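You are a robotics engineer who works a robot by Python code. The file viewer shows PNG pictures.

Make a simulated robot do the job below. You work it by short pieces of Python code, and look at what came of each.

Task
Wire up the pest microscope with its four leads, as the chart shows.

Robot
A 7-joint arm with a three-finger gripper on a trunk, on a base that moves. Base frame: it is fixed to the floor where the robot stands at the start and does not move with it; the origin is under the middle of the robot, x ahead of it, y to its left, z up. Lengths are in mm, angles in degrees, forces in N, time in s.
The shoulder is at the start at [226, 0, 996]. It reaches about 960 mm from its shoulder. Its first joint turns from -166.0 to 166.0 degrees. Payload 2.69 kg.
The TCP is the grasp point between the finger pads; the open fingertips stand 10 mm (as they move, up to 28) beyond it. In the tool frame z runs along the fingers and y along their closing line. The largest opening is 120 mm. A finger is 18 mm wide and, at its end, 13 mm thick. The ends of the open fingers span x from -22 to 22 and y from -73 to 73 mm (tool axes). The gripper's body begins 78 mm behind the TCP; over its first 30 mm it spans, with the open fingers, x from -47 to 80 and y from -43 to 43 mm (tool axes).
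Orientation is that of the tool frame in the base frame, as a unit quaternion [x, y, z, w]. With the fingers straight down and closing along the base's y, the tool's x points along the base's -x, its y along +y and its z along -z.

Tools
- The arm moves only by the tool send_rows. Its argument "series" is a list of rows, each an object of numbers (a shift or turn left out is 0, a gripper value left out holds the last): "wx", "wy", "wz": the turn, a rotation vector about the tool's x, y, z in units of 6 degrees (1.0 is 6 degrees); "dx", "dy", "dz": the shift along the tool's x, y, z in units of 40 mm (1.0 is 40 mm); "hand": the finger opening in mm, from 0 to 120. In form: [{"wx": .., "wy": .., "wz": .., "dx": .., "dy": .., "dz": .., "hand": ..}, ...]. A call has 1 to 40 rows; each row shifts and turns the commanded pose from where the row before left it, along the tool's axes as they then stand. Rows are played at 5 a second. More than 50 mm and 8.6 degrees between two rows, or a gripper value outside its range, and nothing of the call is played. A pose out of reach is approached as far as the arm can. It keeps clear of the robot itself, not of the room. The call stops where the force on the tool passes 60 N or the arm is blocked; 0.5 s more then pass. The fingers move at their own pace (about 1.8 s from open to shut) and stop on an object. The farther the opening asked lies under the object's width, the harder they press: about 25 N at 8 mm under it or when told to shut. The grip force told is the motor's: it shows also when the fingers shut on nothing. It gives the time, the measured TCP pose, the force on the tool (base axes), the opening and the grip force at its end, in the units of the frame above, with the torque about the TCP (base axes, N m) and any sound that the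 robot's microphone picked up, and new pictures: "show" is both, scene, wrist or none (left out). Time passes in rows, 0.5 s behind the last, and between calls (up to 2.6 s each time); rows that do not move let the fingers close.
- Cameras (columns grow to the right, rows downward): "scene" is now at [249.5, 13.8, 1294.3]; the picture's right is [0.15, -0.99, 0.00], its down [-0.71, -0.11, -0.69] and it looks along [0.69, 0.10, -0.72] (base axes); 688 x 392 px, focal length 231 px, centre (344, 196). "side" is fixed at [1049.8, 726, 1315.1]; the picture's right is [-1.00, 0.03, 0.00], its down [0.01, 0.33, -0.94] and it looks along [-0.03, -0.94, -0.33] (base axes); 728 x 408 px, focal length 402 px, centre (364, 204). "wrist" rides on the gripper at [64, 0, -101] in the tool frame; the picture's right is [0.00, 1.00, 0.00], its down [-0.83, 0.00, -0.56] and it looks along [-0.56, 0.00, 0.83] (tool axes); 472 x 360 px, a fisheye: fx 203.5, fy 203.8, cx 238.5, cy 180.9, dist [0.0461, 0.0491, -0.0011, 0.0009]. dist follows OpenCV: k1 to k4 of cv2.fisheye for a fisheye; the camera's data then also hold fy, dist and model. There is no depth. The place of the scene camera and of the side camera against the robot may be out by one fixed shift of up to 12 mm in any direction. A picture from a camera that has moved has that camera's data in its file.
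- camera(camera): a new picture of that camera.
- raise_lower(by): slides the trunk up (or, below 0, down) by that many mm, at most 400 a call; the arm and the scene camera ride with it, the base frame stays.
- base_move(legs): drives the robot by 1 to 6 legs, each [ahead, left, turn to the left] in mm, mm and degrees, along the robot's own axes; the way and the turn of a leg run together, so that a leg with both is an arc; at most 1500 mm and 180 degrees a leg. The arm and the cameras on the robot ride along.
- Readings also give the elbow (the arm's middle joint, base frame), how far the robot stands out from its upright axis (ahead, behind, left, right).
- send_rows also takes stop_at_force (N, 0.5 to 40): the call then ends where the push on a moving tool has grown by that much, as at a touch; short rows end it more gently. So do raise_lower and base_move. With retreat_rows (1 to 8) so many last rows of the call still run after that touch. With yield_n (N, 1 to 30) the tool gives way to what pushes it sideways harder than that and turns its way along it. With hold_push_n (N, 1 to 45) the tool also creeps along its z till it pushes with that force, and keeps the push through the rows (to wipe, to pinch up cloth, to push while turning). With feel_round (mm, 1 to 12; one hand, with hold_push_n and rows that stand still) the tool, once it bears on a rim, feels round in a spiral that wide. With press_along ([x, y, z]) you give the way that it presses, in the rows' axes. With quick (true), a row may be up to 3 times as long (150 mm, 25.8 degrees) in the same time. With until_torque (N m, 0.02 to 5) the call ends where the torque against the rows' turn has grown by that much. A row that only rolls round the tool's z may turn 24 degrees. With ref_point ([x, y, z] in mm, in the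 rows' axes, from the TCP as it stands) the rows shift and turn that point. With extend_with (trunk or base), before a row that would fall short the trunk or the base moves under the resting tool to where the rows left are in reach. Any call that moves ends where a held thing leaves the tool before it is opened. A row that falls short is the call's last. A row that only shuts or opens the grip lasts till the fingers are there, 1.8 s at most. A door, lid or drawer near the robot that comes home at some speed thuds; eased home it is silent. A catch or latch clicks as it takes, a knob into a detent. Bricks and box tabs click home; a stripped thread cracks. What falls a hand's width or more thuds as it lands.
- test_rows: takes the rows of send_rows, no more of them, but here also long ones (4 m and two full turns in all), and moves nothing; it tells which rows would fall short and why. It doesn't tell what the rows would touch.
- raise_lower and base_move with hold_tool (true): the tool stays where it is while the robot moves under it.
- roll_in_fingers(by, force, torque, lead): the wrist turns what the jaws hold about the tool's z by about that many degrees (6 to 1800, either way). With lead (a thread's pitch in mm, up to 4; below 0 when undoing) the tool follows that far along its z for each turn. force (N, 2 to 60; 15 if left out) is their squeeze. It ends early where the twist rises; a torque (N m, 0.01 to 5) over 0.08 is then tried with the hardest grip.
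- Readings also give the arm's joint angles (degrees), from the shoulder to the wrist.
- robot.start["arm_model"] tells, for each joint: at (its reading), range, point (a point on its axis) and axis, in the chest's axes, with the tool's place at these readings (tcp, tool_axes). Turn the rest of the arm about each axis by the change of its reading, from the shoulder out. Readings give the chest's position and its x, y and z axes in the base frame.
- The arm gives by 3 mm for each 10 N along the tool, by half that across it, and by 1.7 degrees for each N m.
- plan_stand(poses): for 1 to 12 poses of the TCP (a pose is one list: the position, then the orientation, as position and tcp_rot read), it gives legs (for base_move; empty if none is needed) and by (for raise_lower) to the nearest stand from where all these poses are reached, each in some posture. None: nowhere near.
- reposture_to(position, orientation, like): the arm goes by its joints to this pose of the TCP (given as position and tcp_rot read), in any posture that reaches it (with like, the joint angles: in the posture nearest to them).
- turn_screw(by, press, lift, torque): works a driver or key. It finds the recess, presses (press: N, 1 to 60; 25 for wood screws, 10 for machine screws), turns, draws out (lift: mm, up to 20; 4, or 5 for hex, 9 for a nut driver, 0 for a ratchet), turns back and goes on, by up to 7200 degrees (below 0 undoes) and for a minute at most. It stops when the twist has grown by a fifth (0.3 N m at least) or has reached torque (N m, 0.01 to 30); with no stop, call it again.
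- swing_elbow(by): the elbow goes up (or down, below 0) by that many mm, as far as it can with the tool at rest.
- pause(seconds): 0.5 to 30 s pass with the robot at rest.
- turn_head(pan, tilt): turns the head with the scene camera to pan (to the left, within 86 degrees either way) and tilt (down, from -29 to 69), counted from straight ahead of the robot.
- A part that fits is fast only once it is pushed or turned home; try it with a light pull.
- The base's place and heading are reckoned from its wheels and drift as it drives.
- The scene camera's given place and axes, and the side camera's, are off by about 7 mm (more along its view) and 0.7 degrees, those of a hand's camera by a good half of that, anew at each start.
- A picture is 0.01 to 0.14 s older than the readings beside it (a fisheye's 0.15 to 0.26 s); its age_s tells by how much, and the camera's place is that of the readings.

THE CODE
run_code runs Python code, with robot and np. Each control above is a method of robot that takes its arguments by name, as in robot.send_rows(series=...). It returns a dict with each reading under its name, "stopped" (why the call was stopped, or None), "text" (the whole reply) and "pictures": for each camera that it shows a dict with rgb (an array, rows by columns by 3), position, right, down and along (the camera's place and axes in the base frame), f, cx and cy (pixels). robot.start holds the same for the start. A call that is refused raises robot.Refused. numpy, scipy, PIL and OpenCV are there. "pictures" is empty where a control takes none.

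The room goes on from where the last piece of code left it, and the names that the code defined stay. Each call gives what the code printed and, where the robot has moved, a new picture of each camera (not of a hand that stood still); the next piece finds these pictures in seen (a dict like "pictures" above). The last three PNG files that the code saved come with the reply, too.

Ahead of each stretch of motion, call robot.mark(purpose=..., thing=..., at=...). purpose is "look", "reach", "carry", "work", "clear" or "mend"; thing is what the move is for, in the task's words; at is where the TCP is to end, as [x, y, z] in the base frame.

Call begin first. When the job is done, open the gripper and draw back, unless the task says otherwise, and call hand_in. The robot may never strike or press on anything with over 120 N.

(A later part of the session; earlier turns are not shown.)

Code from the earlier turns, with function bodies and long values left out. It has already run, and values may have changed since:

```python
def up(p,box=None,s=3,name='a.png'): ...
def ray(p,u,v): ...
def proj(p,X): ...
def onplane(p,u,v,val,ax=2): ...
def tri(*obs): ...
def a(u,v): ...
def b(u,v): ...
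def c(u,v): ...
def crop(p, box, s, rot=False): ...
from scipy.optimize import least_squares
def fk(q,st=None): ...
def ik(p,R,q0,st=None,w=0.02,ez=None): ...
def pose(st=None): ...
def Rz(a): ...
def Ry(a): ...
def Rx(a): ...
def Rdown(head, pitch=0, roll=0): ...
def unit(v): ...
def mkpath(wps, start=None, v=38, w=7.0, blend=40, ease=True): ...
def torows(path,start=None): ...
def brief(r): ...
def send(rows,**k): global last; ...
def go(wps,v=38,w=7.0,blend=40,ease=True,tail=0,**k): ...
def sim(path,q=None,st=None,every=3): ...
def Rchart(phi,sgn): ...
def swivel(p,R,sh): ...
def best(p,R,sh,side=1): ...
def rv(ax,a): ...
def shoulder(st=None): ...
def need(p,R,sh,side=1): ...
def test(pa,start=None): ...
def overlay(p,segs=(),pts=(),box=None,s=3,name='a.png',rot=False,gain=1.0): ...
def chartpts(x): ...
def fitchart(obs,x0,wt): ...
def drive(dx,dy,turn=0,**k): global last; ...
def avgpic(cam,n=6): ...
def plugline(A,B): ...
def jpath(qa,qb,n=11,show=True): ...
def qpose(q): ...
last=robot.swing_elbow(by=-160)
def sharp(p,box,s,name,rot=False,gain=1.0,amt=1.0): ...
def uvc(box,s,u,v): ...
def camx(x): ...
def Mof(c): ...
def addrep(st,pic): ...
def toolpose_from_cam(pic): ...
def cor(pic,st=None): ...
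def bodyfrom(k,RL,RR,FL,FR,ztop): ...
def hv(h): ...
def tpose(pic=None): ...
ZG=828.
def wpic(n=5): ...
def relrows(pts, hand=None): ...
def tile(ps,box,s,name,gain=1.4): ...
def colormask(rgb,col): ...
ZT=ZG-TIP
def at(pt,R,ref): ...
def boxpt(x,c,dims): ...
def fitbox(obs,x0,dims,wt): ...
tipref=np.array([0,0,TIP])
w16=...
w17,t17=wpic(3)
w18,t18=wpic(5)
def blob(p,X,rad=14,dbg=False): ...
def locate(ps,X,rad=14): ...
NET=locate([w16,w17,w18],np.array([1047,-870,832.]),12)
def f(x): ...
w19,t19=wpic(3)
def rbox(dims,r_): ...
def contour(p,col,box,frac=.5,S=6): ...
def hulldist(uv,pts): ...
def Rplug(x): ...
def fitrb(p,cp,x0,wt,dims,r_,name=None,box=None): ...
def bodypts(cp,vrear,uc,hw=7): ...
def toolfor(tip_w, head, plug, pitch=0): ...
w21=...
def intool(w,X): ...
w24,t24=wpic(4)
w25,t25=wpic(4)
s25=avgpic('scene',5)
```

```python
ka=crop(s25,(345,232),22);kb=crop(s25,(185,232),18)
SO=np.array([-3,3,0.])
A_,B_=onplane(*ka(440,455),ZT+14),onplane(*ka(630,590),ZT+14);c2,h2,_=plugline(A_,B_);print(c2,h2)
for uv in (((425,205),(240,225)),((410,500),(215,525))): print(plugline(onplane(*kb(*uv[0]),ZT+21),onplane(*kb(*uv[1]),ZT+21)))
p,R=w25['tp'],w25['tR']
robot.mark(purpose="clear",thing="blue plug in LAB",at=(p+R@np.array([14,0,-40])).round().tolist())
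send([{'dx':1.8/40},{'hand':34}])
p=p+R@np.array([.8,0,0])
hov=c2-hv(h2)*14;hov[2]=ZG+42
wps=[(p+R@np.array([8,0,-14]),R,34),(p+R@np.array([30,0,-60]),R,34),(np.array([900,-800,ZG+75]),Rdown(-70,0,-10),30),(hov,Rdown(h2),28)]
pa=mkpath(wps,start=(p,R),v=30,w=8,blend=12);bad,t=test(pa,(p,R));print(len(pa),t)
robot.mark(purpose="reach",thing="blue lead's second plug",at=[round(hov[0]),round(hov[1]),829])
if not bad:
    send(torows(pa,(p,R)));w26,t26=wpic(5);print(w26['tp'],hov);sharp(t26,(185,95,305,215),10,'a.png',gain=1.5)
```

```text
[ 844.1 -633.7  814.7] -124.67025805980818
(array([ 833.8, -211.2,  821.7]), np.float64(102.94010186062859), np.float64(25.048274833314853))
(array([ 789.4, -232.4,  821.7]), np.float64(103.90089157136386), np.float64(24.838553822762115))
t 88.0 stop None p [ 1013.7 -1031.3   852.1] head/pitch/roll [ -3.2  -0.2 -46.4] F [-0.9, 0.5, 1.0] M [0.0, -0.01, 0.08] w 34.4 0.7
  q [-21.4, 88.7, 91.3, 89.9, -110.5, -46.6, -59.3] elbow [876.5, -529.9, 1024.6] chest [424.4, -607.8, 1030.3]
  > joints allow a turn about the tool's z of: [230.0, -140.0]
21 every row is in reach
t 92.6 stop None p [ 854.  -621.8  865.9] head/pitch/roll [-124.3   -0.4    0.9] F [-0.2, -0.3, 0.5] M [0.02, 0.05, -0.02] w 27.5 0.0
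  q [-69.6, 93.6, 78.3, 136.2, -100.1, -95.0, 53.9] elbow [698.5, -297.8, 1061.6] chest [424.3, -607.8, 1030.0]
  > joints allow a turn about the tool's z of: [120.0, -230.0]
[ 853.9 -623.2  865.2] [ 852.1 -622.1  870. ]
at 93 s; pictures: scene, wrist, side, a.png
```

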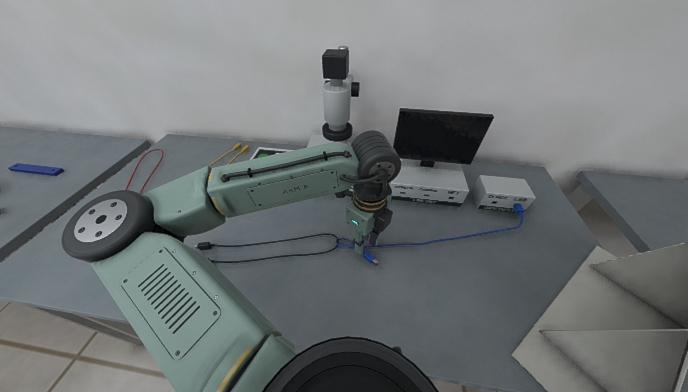

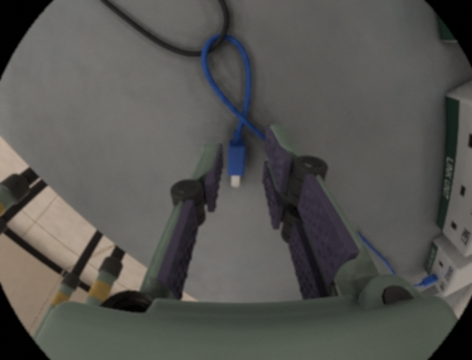

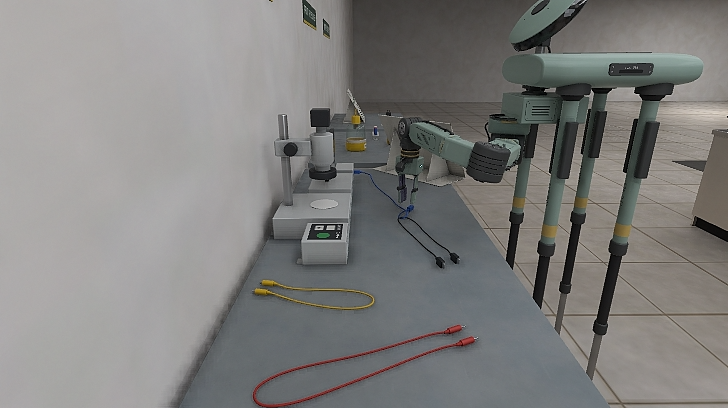

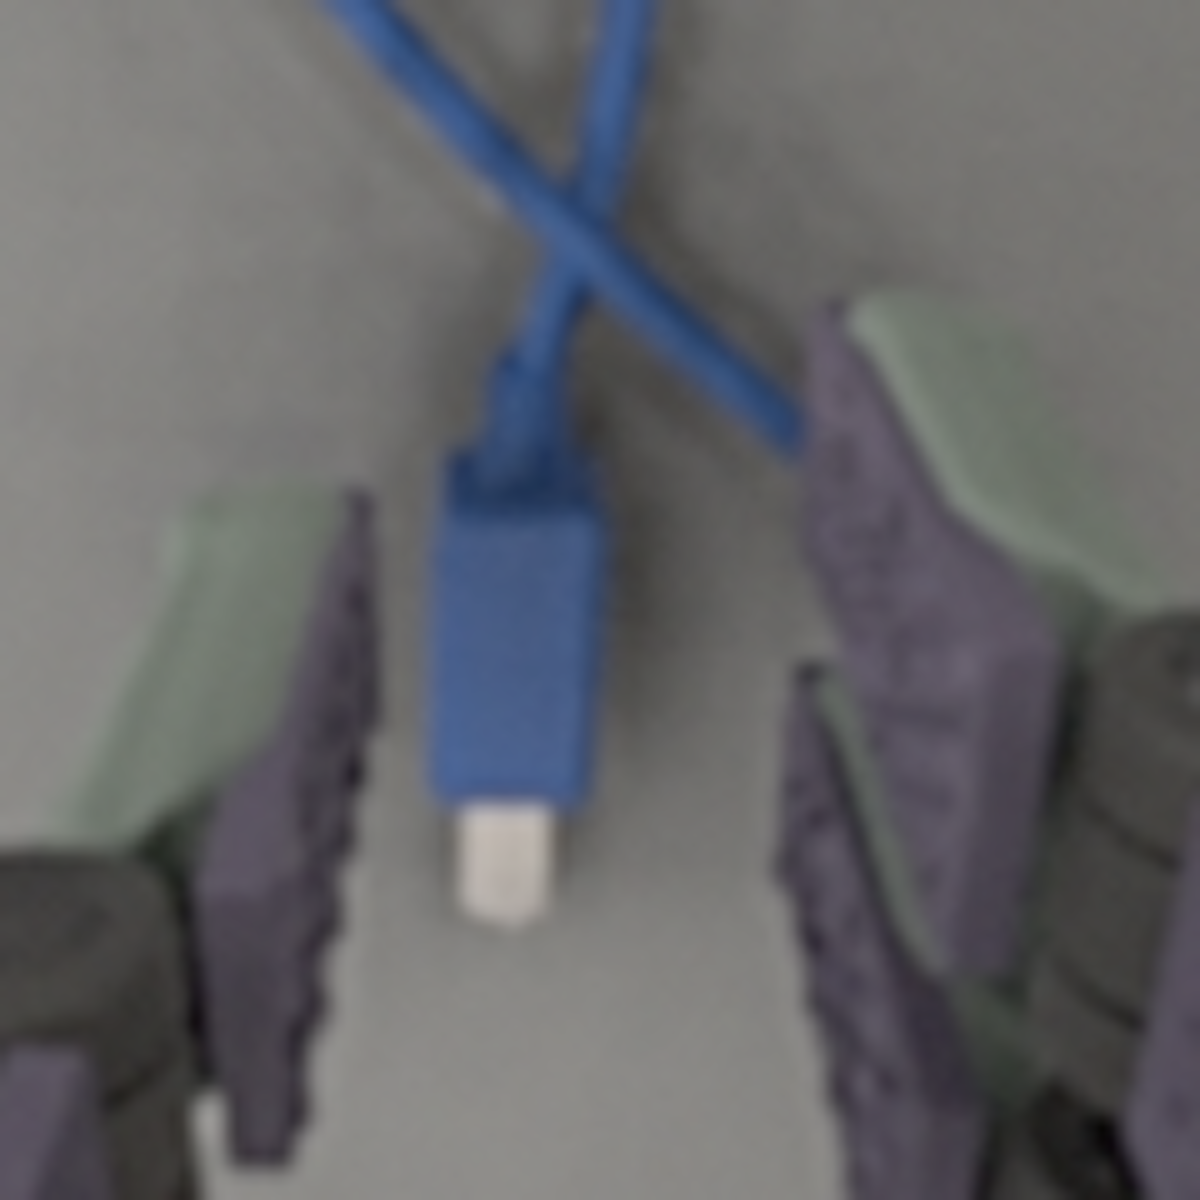

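```python
k26=crop(w26,(185,95),10);ZT=801.
Fb,hb=bodyfrom(k26,(437,518),(610,520),(432,803),(588,806),ZT+16)
print('cable',[intool(w26,onplane(*k26(*uv),ZT+5)) for uv in ((575,245),(790,440))],'front',intool(w26,Fb))
p,R=w26['tp'],w26['tR'];Rb=Rdown(hb)
g=Fb-hv(hb)*13;g[2]=ZG+8.5
pa=mkpath([(g+[0,0,14],Rb,24),(g,Rb,24)],start=(p,R),v=10,w=4,blend=4)
send(torows(pa,(p,R)),stop_at_force=4)
if not last['stopped']:
    send([{'hand':0}]);w27,t27=wpic(3);sharp(t27,(185,95,305,215),8,'a.png',gain=1.6);print(w27['tp'],g)
```

```text
len 25.8 w 13.3 13.0 front [ 833.8 -644.   817. ] head -126.7
cable [array([15.4, -0.6, 59.4]), array([-0.8, 17.2, 59.5])] front [-28.8  -5.5  48. ]
t 94.7 stop None p [ 843.6 -631.8  836.4] head/pitch/roll [-126.7   -0.     0. ] F [-0.2, -0.2, 0.6] M [0.02, 0.0, 0.0] w 23.7 0.1
  q [-68.6, 92.3, 82.6, 138.1, -97.1, -93.2, 53.7] elbow [705.7, -299.5, 1048.0] chest [424.8, -607.0, 1029.0]
  > joints allow a turn about the tool's z of: [120.0, -230.0]
t 95.5 stop None p [ 843.6 -631.9  836.4] head/pitch/roll [-126.7   -0.     0. ] F [0.2, 0.3, -0.2] M [-0.04, 0.05, -0.01] w 14.1 24.7
  q [-68.6, 92.3, 82.6, 138.2, -97.1, -93.2, 53.7] elbow [705.7, -299.5, 1048.0] chest [424.8, -607.0, 1029.0]
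  > mean force: [0.11, 0.27, 0.21]
  > joints allow a turn about the tool's z of: [120.0, -230.0]
[ 843.2 -633.1  836.9] [ 841.6 -633.6  836.5]
at 95 s; pictures: scene, wrist, side, a.png
```

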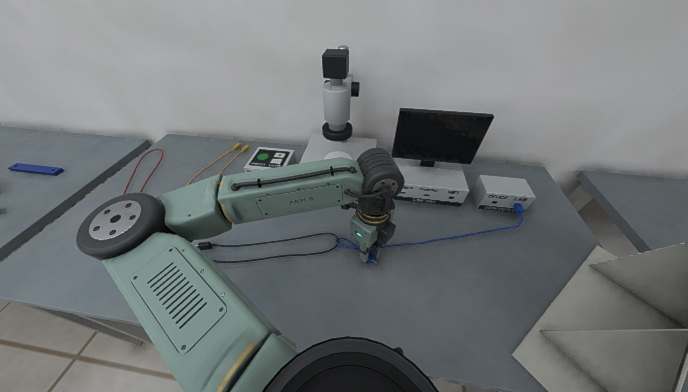

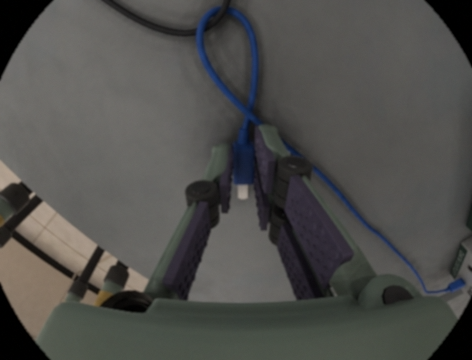

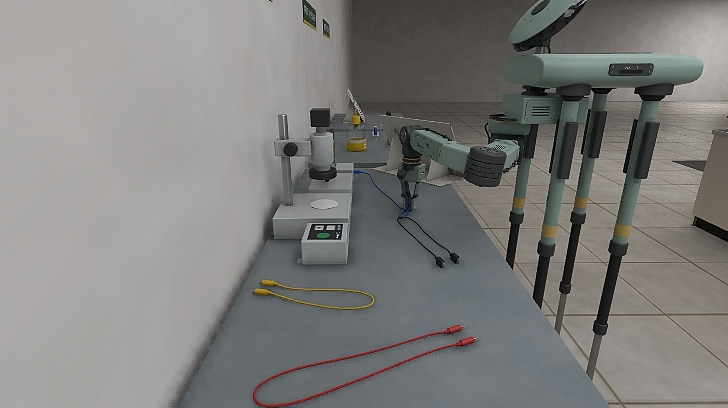

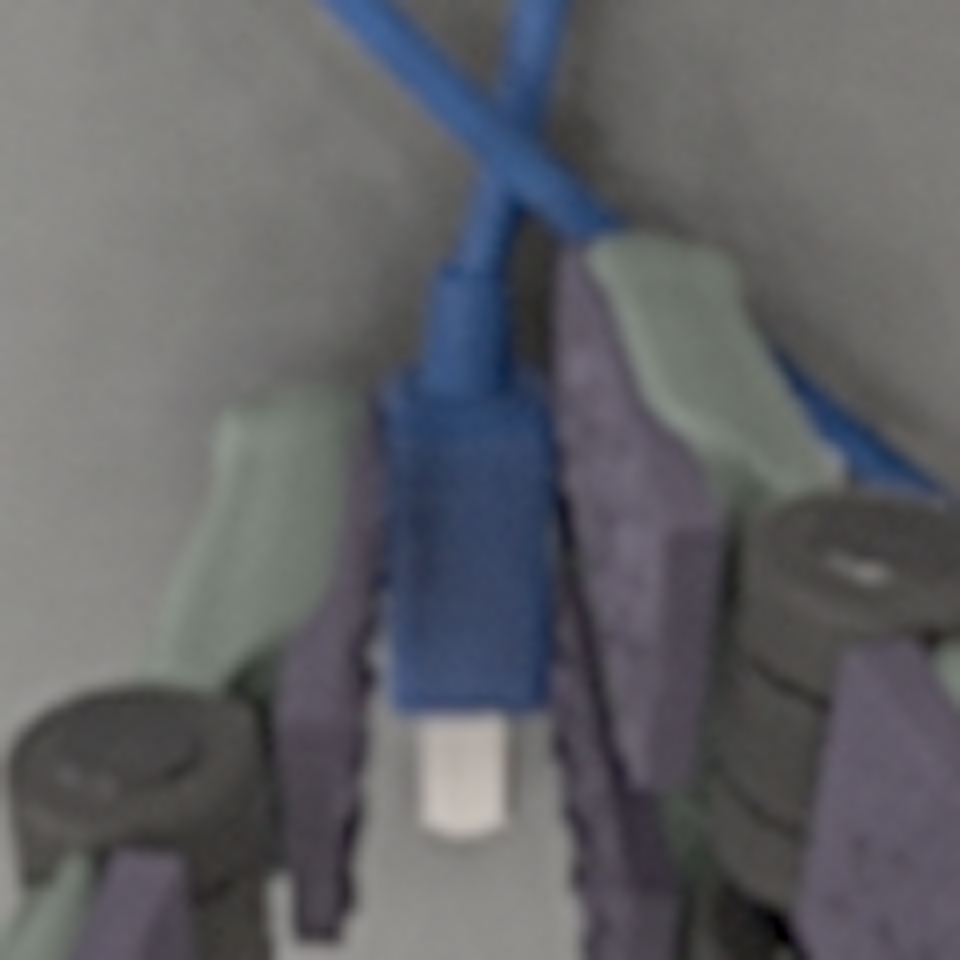

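```python
cen=np.array([0,0,28.]);p,R=w27['tp'],w27['tR']
def wp(pt,h,rl,ref,hand=None,pitch=0):
    R_=Rdown(h,pitch,rl);return (at(pt,R_,ref),R_) if hand is None else (at(pt,R_,ref),R_,hand)
wps=[wp((832,-655,ZT+36),-118,-12,cen),wp((825,-750,ZT+45),-92,-48,cen),wp((858,-835,ZT+45),-52,-64,cen),wp((962,-866,ZT+36),-5,-65,cen)]
pa=mkpath(wps,start=(p,R),v=25,w=7,blend=20);bad,t=test(pa,(p,R));print(len(pa),t);sim(pa,every=2)
```

```text
24 every row is in reach
0 p [ 842.4 -636.5  840.7] q [-67.  93.  82. 137. -99. -94.  52.] err 0.0 0.0 elb [ 714. -305. 1053.] wr [ 848. -640. 1076.]
2 p [ 838.3 -656.1  860.2] q [ -59.   97.   82.  131. -109.  -98.   43.] err 0.0 0.0 elb [ 754. -337. 1078.] wr [ 878. -677. 1091.]
4 p [ 839.6 -683.7  864.5] q [ -51.   98.   86.  121. -118. -101.   35.] err 0.0 0.0 elb [ 791. -373. 1080.] wr [ 924. -709. 1083.]
6 p [ 842.2 -712.2  864.6] q [ -44.   97.   89.  112. -126. -104.   29.] err 0.0 0.0 elb [ 818. -405. 1070.] wr [ 969. -734. 1062.]
8 p [ 844.9 -740.6  864.7] q [ -38.   94.   93.  103. -134. -105.   23.] err 0.0 0.0 elb [ 838. -433. 1055.] wr [1008. -752. 1034.]
10 p [ 852.3 -764.8  863.4] q [ -37.   92.   94.   98. -140. -102.   17.] err 0.0 0.0 elb [ 841. -438. 1038.] wr [1034. -743. 1011.]
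12 p [ 862.4 -786.4  861.4] q [ -39.   89.   95.   96. -144.  -96.   11.] err 0.0 0.0 elb [ 836. -428. 1022.] wr [1047. -720.  992.]
14 p [ 872.5 -808.1  859.3] q [ -42.   87.   95.   96. -148.  -88.    5.] err 0.0 0.0 elb [ 827. -415. 1005.] wr [1048. -699.  972.]
16 p [ 889.6 -822.4  857. ] q [ -46.   85.   96.   98. -149.  -78.   -0.] err 0.0 0.0 elb [ 812. -396.  994.] wr [1041. -674.  960.]
18 p [ 914.5 -828.5  854.3] q [ -50.   85.   96.  102. -148.  -67.   -5.] err 0.0 0.0 elb [ 794. -374.  992.] wr [1027. -648.  956.]
20 p [ 939.3 -834.6  851.6] q [ -54.   85.   98.  106. -146.  -54.  -12.] err 0.0 0.0 elb [ 778. -356.  995.] wr [1007. -633.  952.]
22 p [ 960.5 -839.8  849.2] q [ -56.   87.  100.  110. -144.  -41.  -18.] err 0.0 0.0 elb [ 768. -345. 1003.] wr [ 987. -628.  949.]
23 p [ 964.2 -840.7  848.8] q [ -57.   87.  100.  111. -144.  -39.  -19.] err 0.0 0.0 elb [ 766. -344. 1006.] wr [ 983. -628.  948.]
at 95 s; pictures: scene, wrist, side
```

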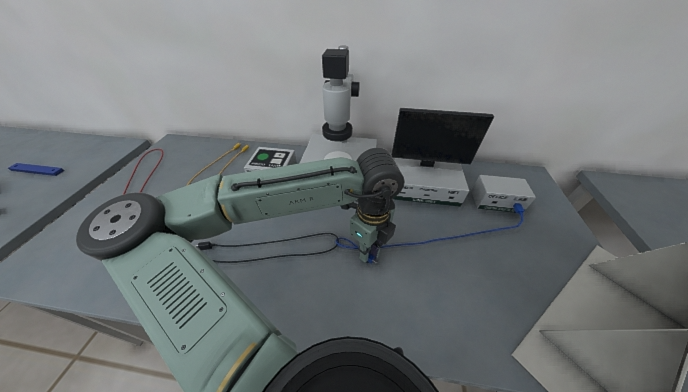

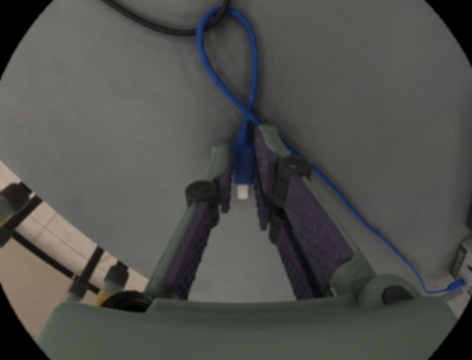

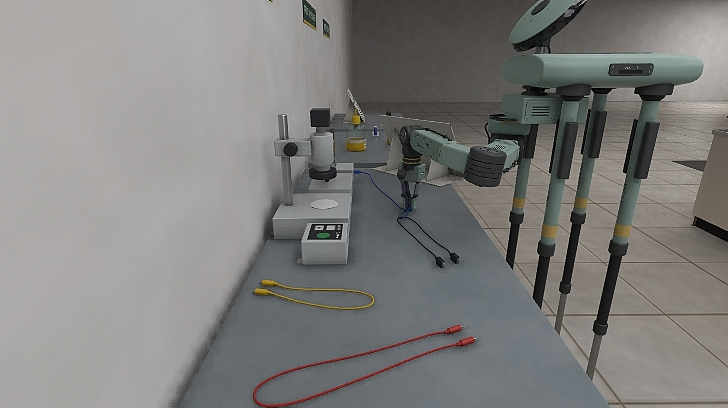

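```python
robot.mark(purpose="carry",thing="blue lead's second plug (roll it and lay it before the link unit)",at=wps[-1][0].round().tolist())
send(torows(pa,(p,R)))
w28,t28=wpic(4);print(w28['tp']+w28['tR']@cen);sharp(t28,(170,110,330,300),6,'a.png',gain=1.6)
```

```text
t 100.6 stop None p [ 963.6 -842.2  849.2] head/pitch/roll [ -5.1  -0.1 -65.3] F [-0.2, -0.5, 0.5] M [0.0, 0.0, 0.0] w 14.4 25.1
  q [-57.0, 81.9, 97.4, 110.7, -136.3, -41.7, -23.9] elbow [761.8, -345.2, 978.8] chest [424.0, -607.5, 1033.2]
  > joints allow a turn about the tool's z of: [210.0, -170.0]
[ 960.9 -867.3  837.3]
at 101 s; pictures: scene, wrist, side, a.png
```

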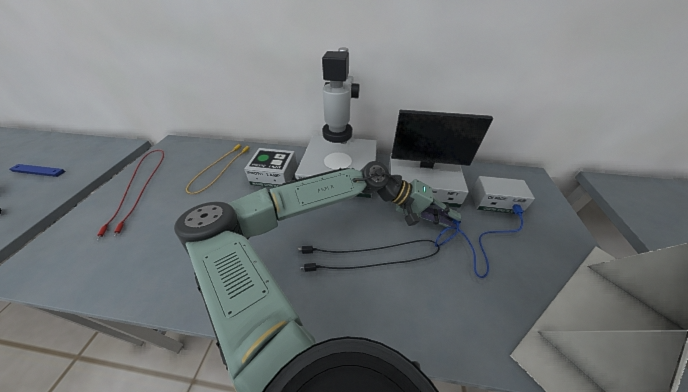

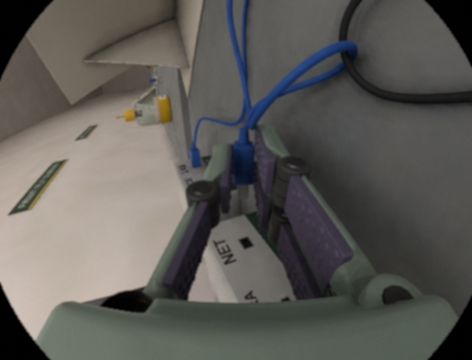

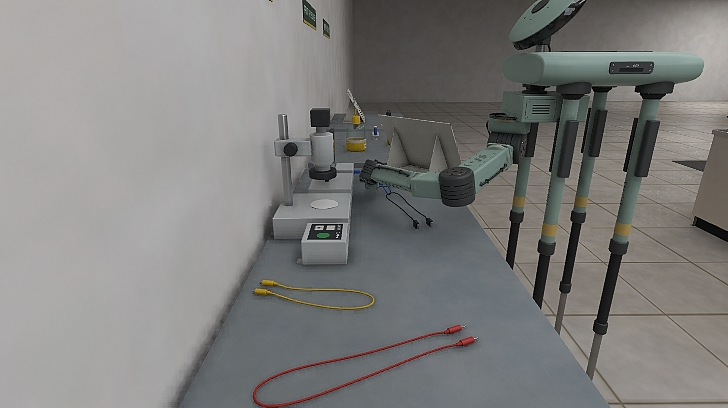

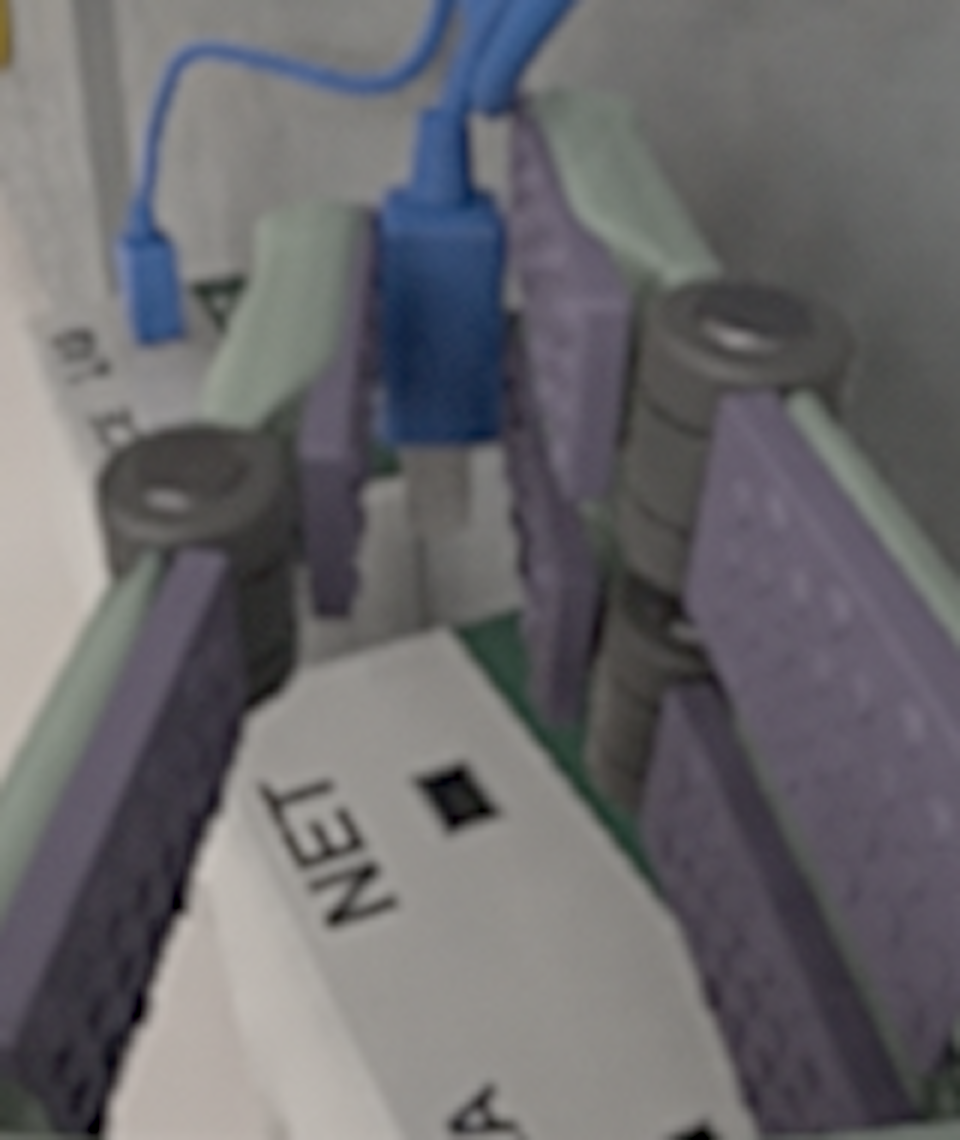

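```python
s28=avgpic('scene',5);sharp(s28,(400,195,530,290),10,'a.png',gain=1.4,amt=.8);sharp(t28,(180,0,400,170),6,'b.png',gain=1.5)
```

```text
at 101 s; pictures: a.png, b.png
```

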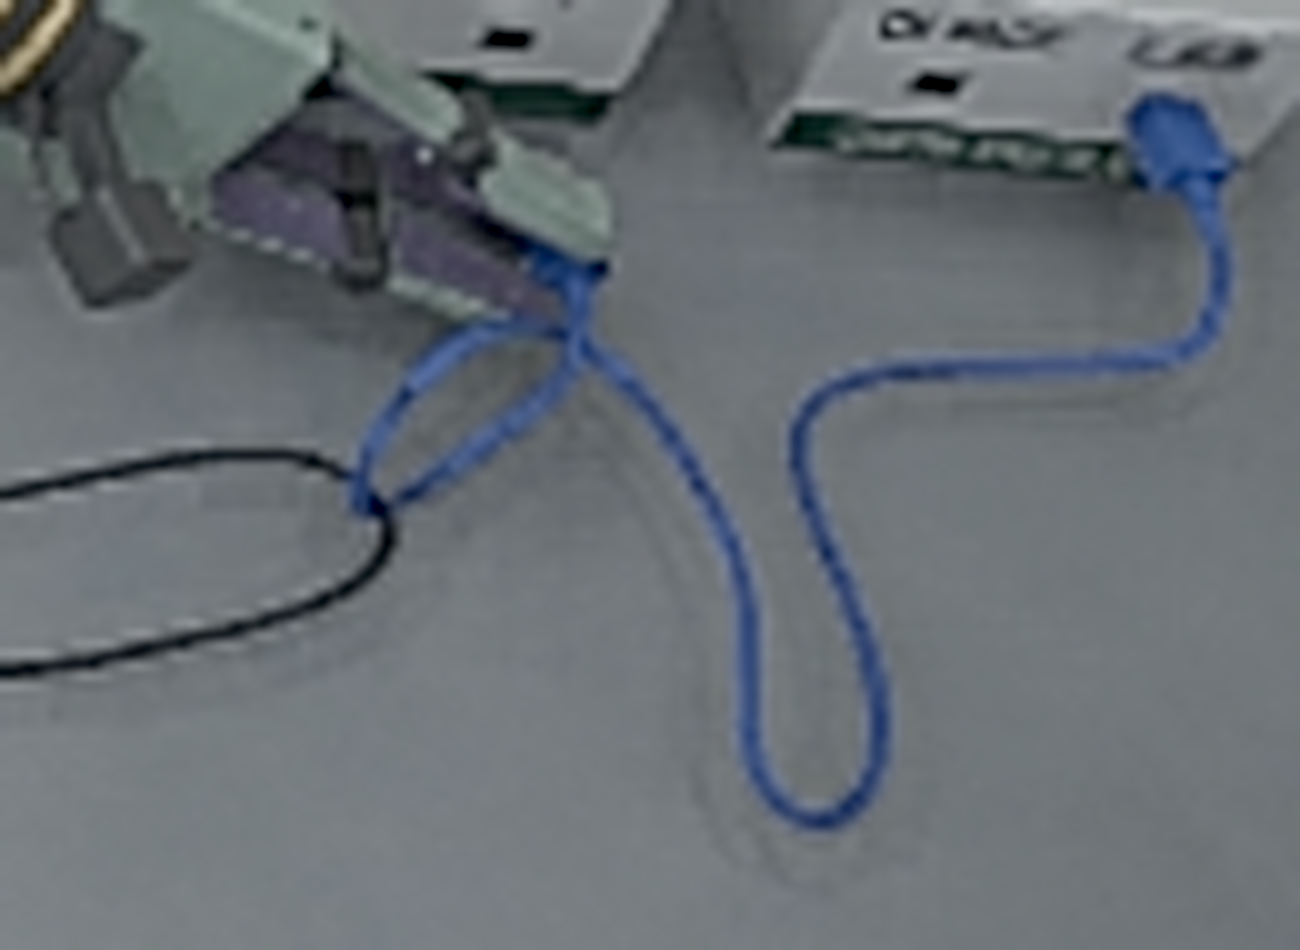

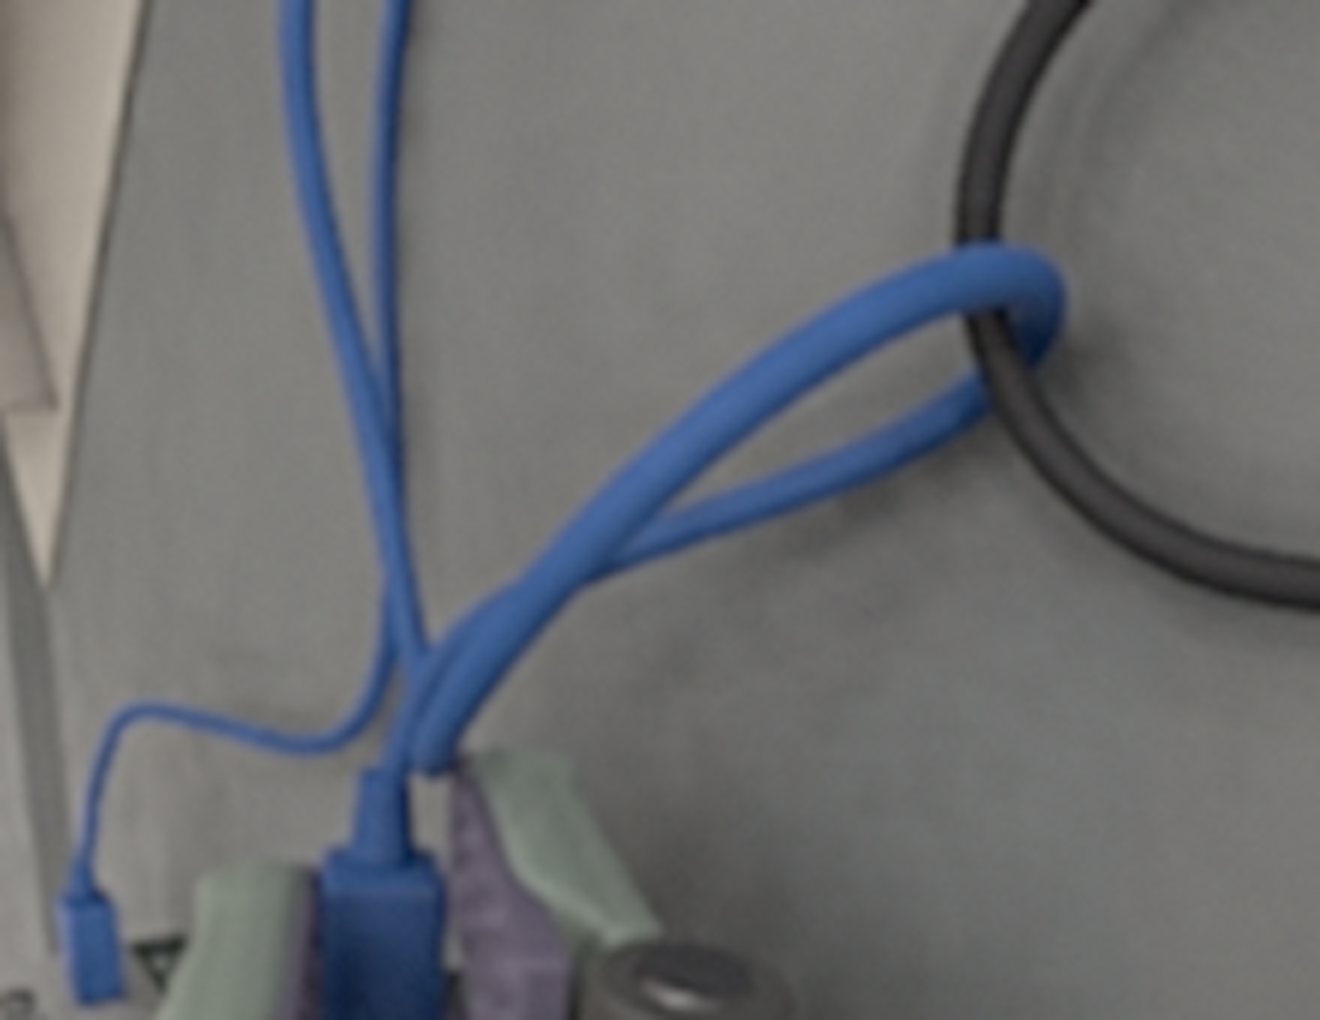

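```python
p,R=w28['tp'],w28['tR'];side=hv(85)
pa=[(p+[0,0,-4],R),(p+[0,0,-10],R),(p+[0,0,-14],R),(p+[0,0,-14.5],R,23),(p+[0,0,-14.5]+side*3,R),(p+[0,0,-14.5]+side*10,R),(p+[0,0,-14.5]+side*18,R),(p+[0,0,-13]+side*24,R)]
send(torows(pa,(p,R)),stop_at_force=10)
w29,t29=wpic(4);sharp(t29,(180,90,310,230),8,'a.png',gain=1.6)
```

```text
t 103.0 stop None p [ 967.1 -817.   838.9] head/pitch/roll [ -5.   -0.2 -65.5] F [-0.2, 0.0, -0.4] M [0.02, 0.01, 0.01] w 23.2 0.0
  q [-60.0, 80.4, 98.2, 109.8, -136.9, -44.4, -20.6] elbow [745.7, -335.2, 968.6] chest [425.1, -607.5, 1035.0]
  > joints allow a turn about the tool's z of: [210.0, -170.0]
at 103 s; pictures: scene, wrist, side, a.png
```

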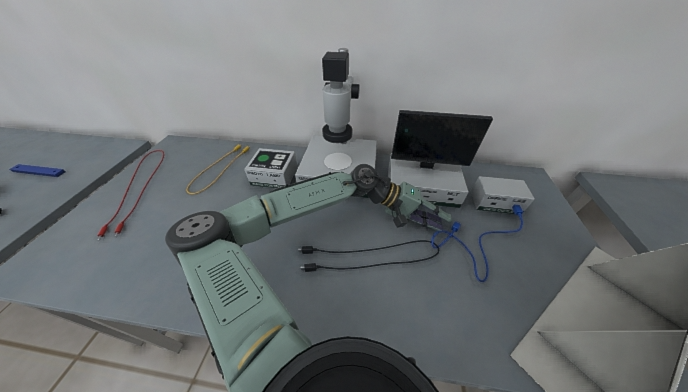

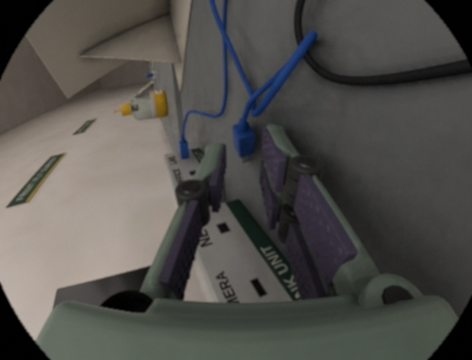

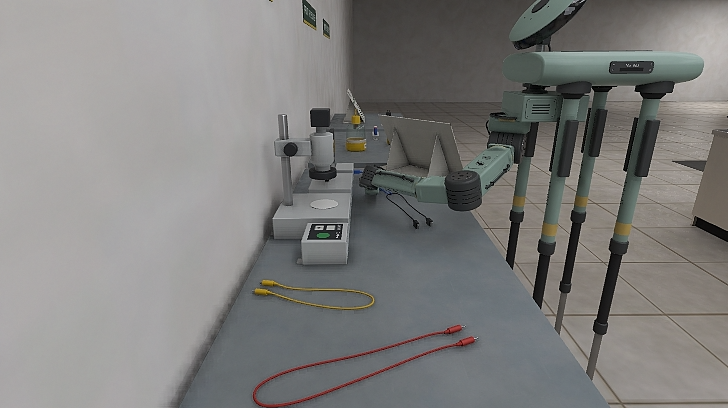

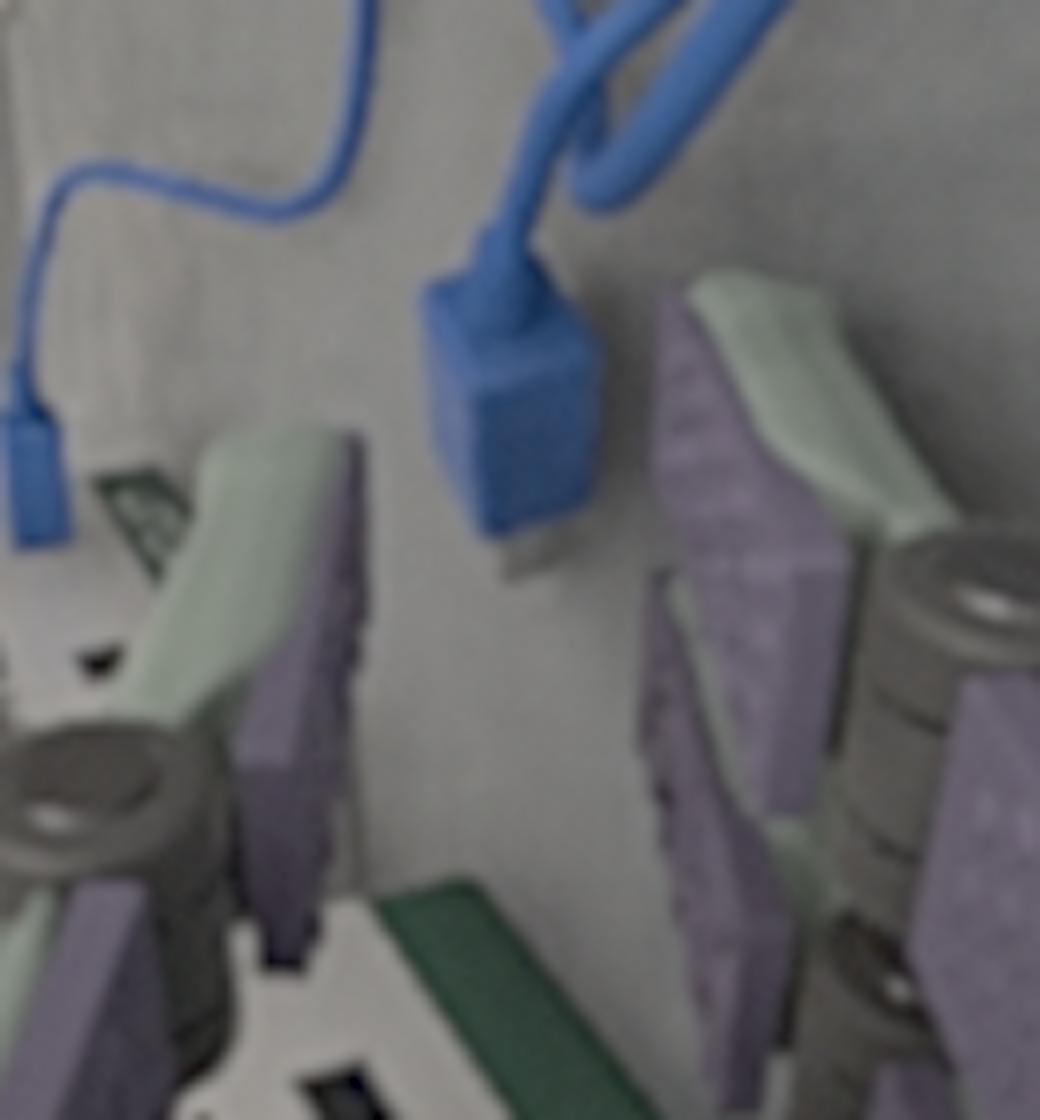

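```python
k29=crop(w29,(180,90),8)
obs29=[((-1,-1,1),k29(480,378)),((-1,1,1),k29(600,345)),((-1,-1,-1),k29(420,290)),((1,-1,1),k29(490,545)),((1,1,1),k29(592,510)),((1,-1,-1),k29(440,440)),((-1,1,-1),k29(545,265))]
x29=fitbox(obs29,np.array([955,-865,ZT+9,-5,0,-90.]),(27,12.8,14.5),np.array([0,0,.2,0,.0,0]))
NET=locate([w16,w17,w18,w19,w28,w29],NET,12)
CAM=locate([w29,w28],np.array([1052,-796,835.]),12) if False else None
```

```text
[ 967.3 -880.3  808.1  -29.1   13.3  -88.9] res [-0.1  0.8 -0.3  0.3  1.1 -0.3 -0.4 -0.3 -0.1 -0.3  0.2  1.2 -0.3 -1.4]
  blob [431.6 196.3] area 79 pred [430.7 196.1]
  blob [429.2 198.1] area 111 pred [429.  198.5]
  blob [439.4 201.6] area 98 pred [440.5 201.3]
  blob [439.1 187.3] area 84 pred [439.5 187. ]
  blob [245.7 242.4] area 103 pred [251.  245.5]
  blob [223.  227.5] area 88 pred [229.5 229.6]
[1045.7 -868.9  835.3] [0.6 1.  1.3 1.4 0.7 2.4]
at 103 s; pictures: none, as the robot has not moved
```

```python
p,R=w29['tp'],w29['tR'];hp=-27;Rh=Rdown(hp)
tgt=np.array([961,-869,ZG+33])-hv(hp)*10
R1=Rdown(-8,0,-57)
pa=mkpath([(at(p+R@tipref+[0,0,24],R1,tipref),R1,26),(tgt,Rh,30)],start=(p,R),v=20,w=7.5,blend=10);bad,t=test(pa,(p,R));print(len(pa),t)
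robot.mark(purpose="reach",thing="blue lead's second plug",at=[round(tgt[0]),round(tgt[1]),830])
if not bad:
    send(torows(pa,(p,R)))
    w30,t30=wpic(5);sharp(t30,(190,90,310,210),10,'b.png',gain=1.5);print(w30['tp'],tgt)
```

```text
12 every row is in reach
t 105.9 stop None p [ 952.7 -867.2  859.4] head/pitch/roll [-27.1  -0.2   0.2] F [1.3, 0.3, -0.3] M [0.01, 0.0, 0.0] w 30.4 0.1
  q [-24.0, 109.8, 97.0, 103.5, -107.9, -79.3, -52.6] elbow [855.6, -524.2, 1152.5] chest [425.1, -607.5, 1035.0]
  > joints allow a turn about the tool's z of: [220.0, -120.0]
[ 952.8 -866.7  859.7] [ 952.1 -864.5  861. ]
at 106 s; pictures: scene, wrist, side, b.png
```

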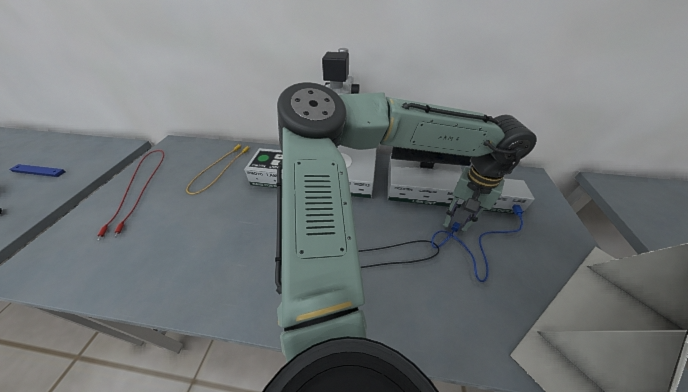

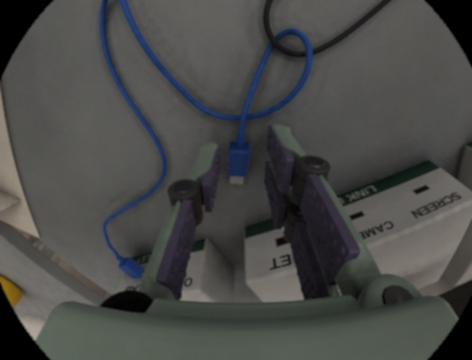

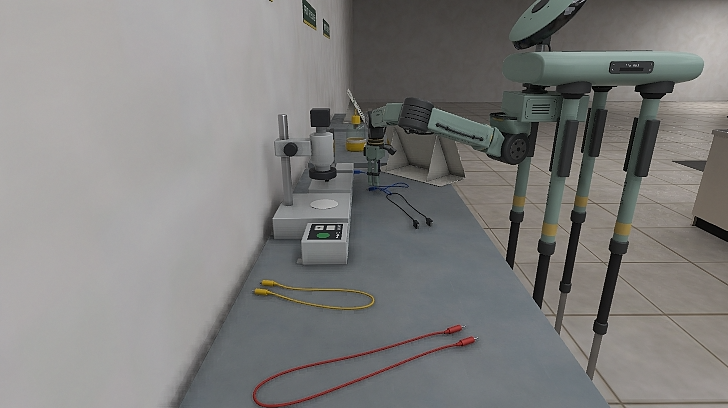

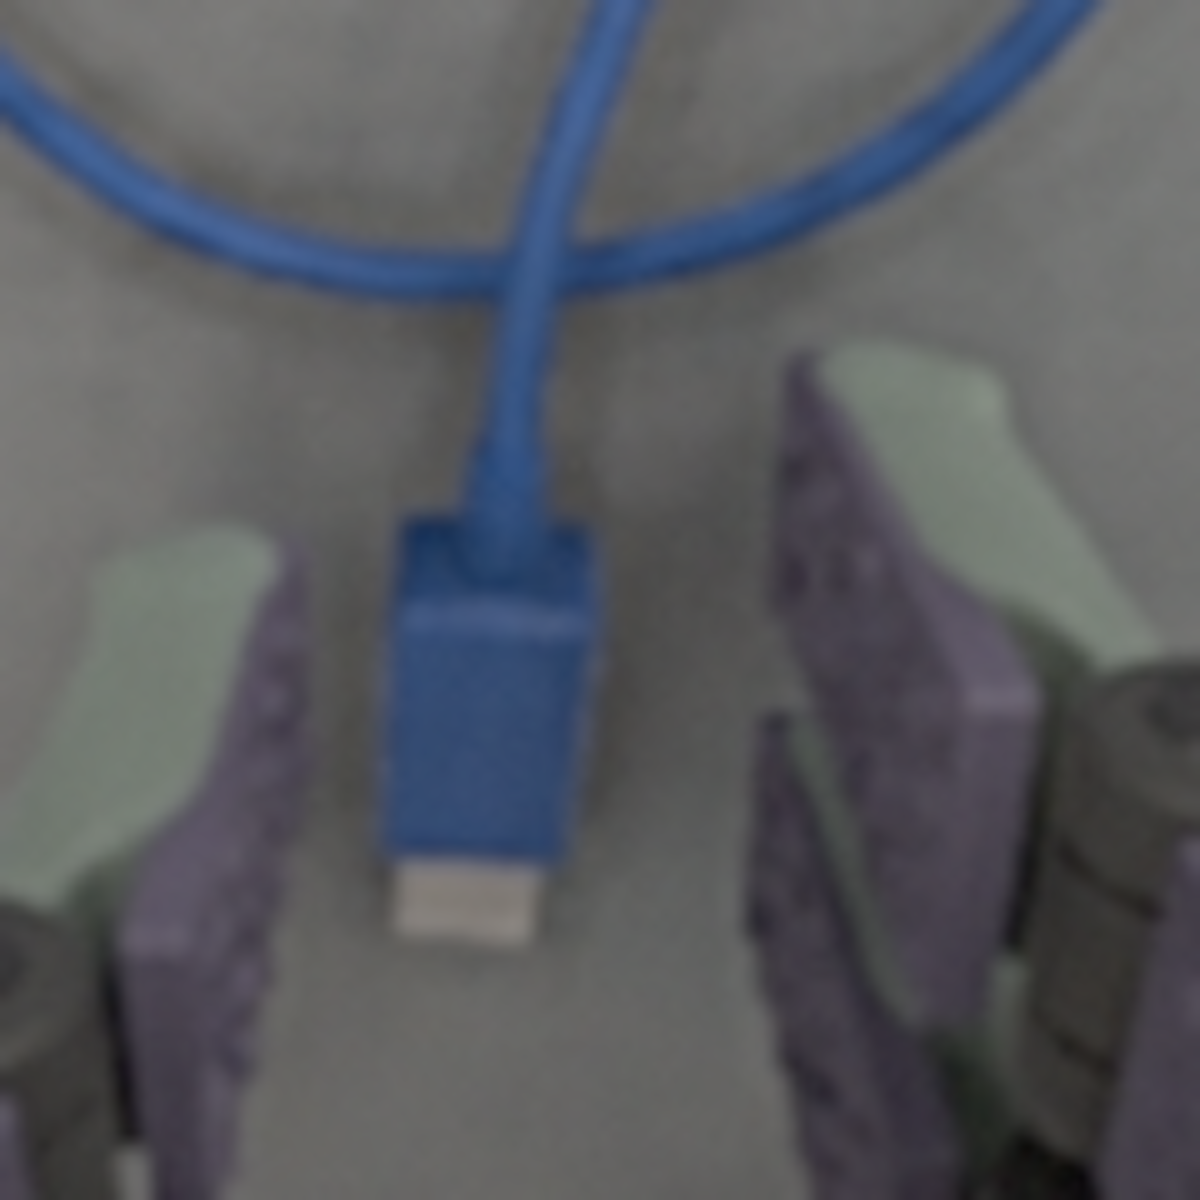

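```python
k30=crop(w30,(190,90),10)
# box axes as before: z = wide axis (now pointing left), y = thin axis (pointing down)
obs30=[((-1,-1,1),k30(600,608)),((-1,-1,-1),k30(392,600)),((1,-1,1),k30(568,865)),((1,-1,-1),k30(380,860)),((-1,1,1),k30(595,527)),((-1,1,-1),k30(402,518))]
def f(x):
    dims=(x[9],x[10],x[11])
    e=[proj(o[0],boxpt(x[:6],c,dims))-np.array(o[1:]) for c,o in obs30]
    xx=x[:6].copy();xx[:3]+=x[6:9]
    e+=[proj(o[0],boxpt(xx,c,dims))-np.array(o[1:]) for c,o in obs29]
    return np.concatenate(e+[x[6:9]/1.5*.5,(x[9:12]-[27,13,15.3])*.7])
s_=least_squares(f,np.r_[x29,0,0,0,27,13,15.3]);x30=s_.x;print(x30,s_.fun)
Rb_=Rz(x30[3])@Ry(x30[4]);tipw=x30[:3]+Rb_@np.array([13.5+12.8,0,0]);print('tip',tipw,'tip lower edge',tipw[2]-4-ZT)
print('nose check',proj(w30,x30[:3]+Rb_@np.array([26.3,5.85,4])),k30(538,945)[1:],proj(w30,x30[:3]+Rb_@np.array([26.3,-5.85,4])),k30(395,938)[1:])
print('crossing in tool',intool(w30,onplane(*k30(540,275),ZT+3)),'centre',intool(w30,x30[:3]))
```

```text
[ 964.7 -876.3  809.   -29.4   12.6  -89.1    1.4   -1.     0.6   26.3   12.4   15. ] [-0.5  0.8  0.1  0.6  0.   0.2  0.8 -0.2 -0.3 -0.7 -0.  -0.7  0.3  1.  -0.1  0.7  1.1 -0.7 -0.4 -0.2 -0.3 -0.  -0.2  0.7 -0.5 -1.6  0.5 -0.3  0.2
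 -0.5 -0.5 -0.2]
tip [ 987.1 -888.9  803.3] tip lower edge -1.7135847529118564
nose check [243.5 184.9] (243.35, 184.05) [230.2 184.4] (229.05, 183.35)
crossing in tool [18.1  0.5 55.7] centre [-15.1  -3.3  50.6]
at 106 s; pictures: none, as the robot has not moved
```

```python
p,R=w30['tp'],w30['tR'];Rb=Rdown(x30[3])
g=x30[:3]-hv(x30[3])*11.5;g[2]=ZG+1.8
pa=mkpath([(g+[0,0,17],Rb,27),(g,Rb,27)],start=(p,R),v=8,w=4,blend=4)
send(torows(pa,(p,R)),stop_at_force=4)
w31,t31=wpic(3);sharp(t31,(195,115,295,215),9,'a.png',gain=1.6)
if not last['stopped']:
    send([{'hand':0}]);w32,t32=wpic(5);sharp(t32,(205,125,285,225),11,'b.png',gain=1.7);print(w32['tp'],g)
```

```text
t 107.5 stop None p [ 954.7 -869.7  830.3] head/pitch/roll [-29.3   0.   -0.1] F [-0.3, -0.6, 1.0] M [0.0, 0.04, -0.02] w 27.3 0.0
  q [-23.2, 106.8, 99.0, 103.7, -104.6, -77.4, -51.1] elbow [863.1, -528.8, 1132.7] chest [425.2, -607.6, 1035.0]
  > joints allow a turn about the tool's z of: [220.0, -120.0]
t 108.3 stop None p [ 954.6 -869.7  830.2] head/pitch/roll [-29.3   0.   -0.1] F [0.1, 0.7, -0.7] M [-0.01, 0.01, 0.01] w 16.2 24.5
  q [-23.2, 106.8, 99.0, 103.6, -104.6, -77.4, -51.1] elbow [863.1, -528.8, 1132.7] chest [425.1, -607.6, 1035.0]
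  > mean force: [-0.04, 0.1, -0.02]
  > joints allow a turn about the tool's z of: [220.0, -120.0]
[ 953.3 -869.9  830.4] [ 954.7 -870.6  829.8]
at 108 s; pictures: scene, wrist, side, a.png, b.png
```

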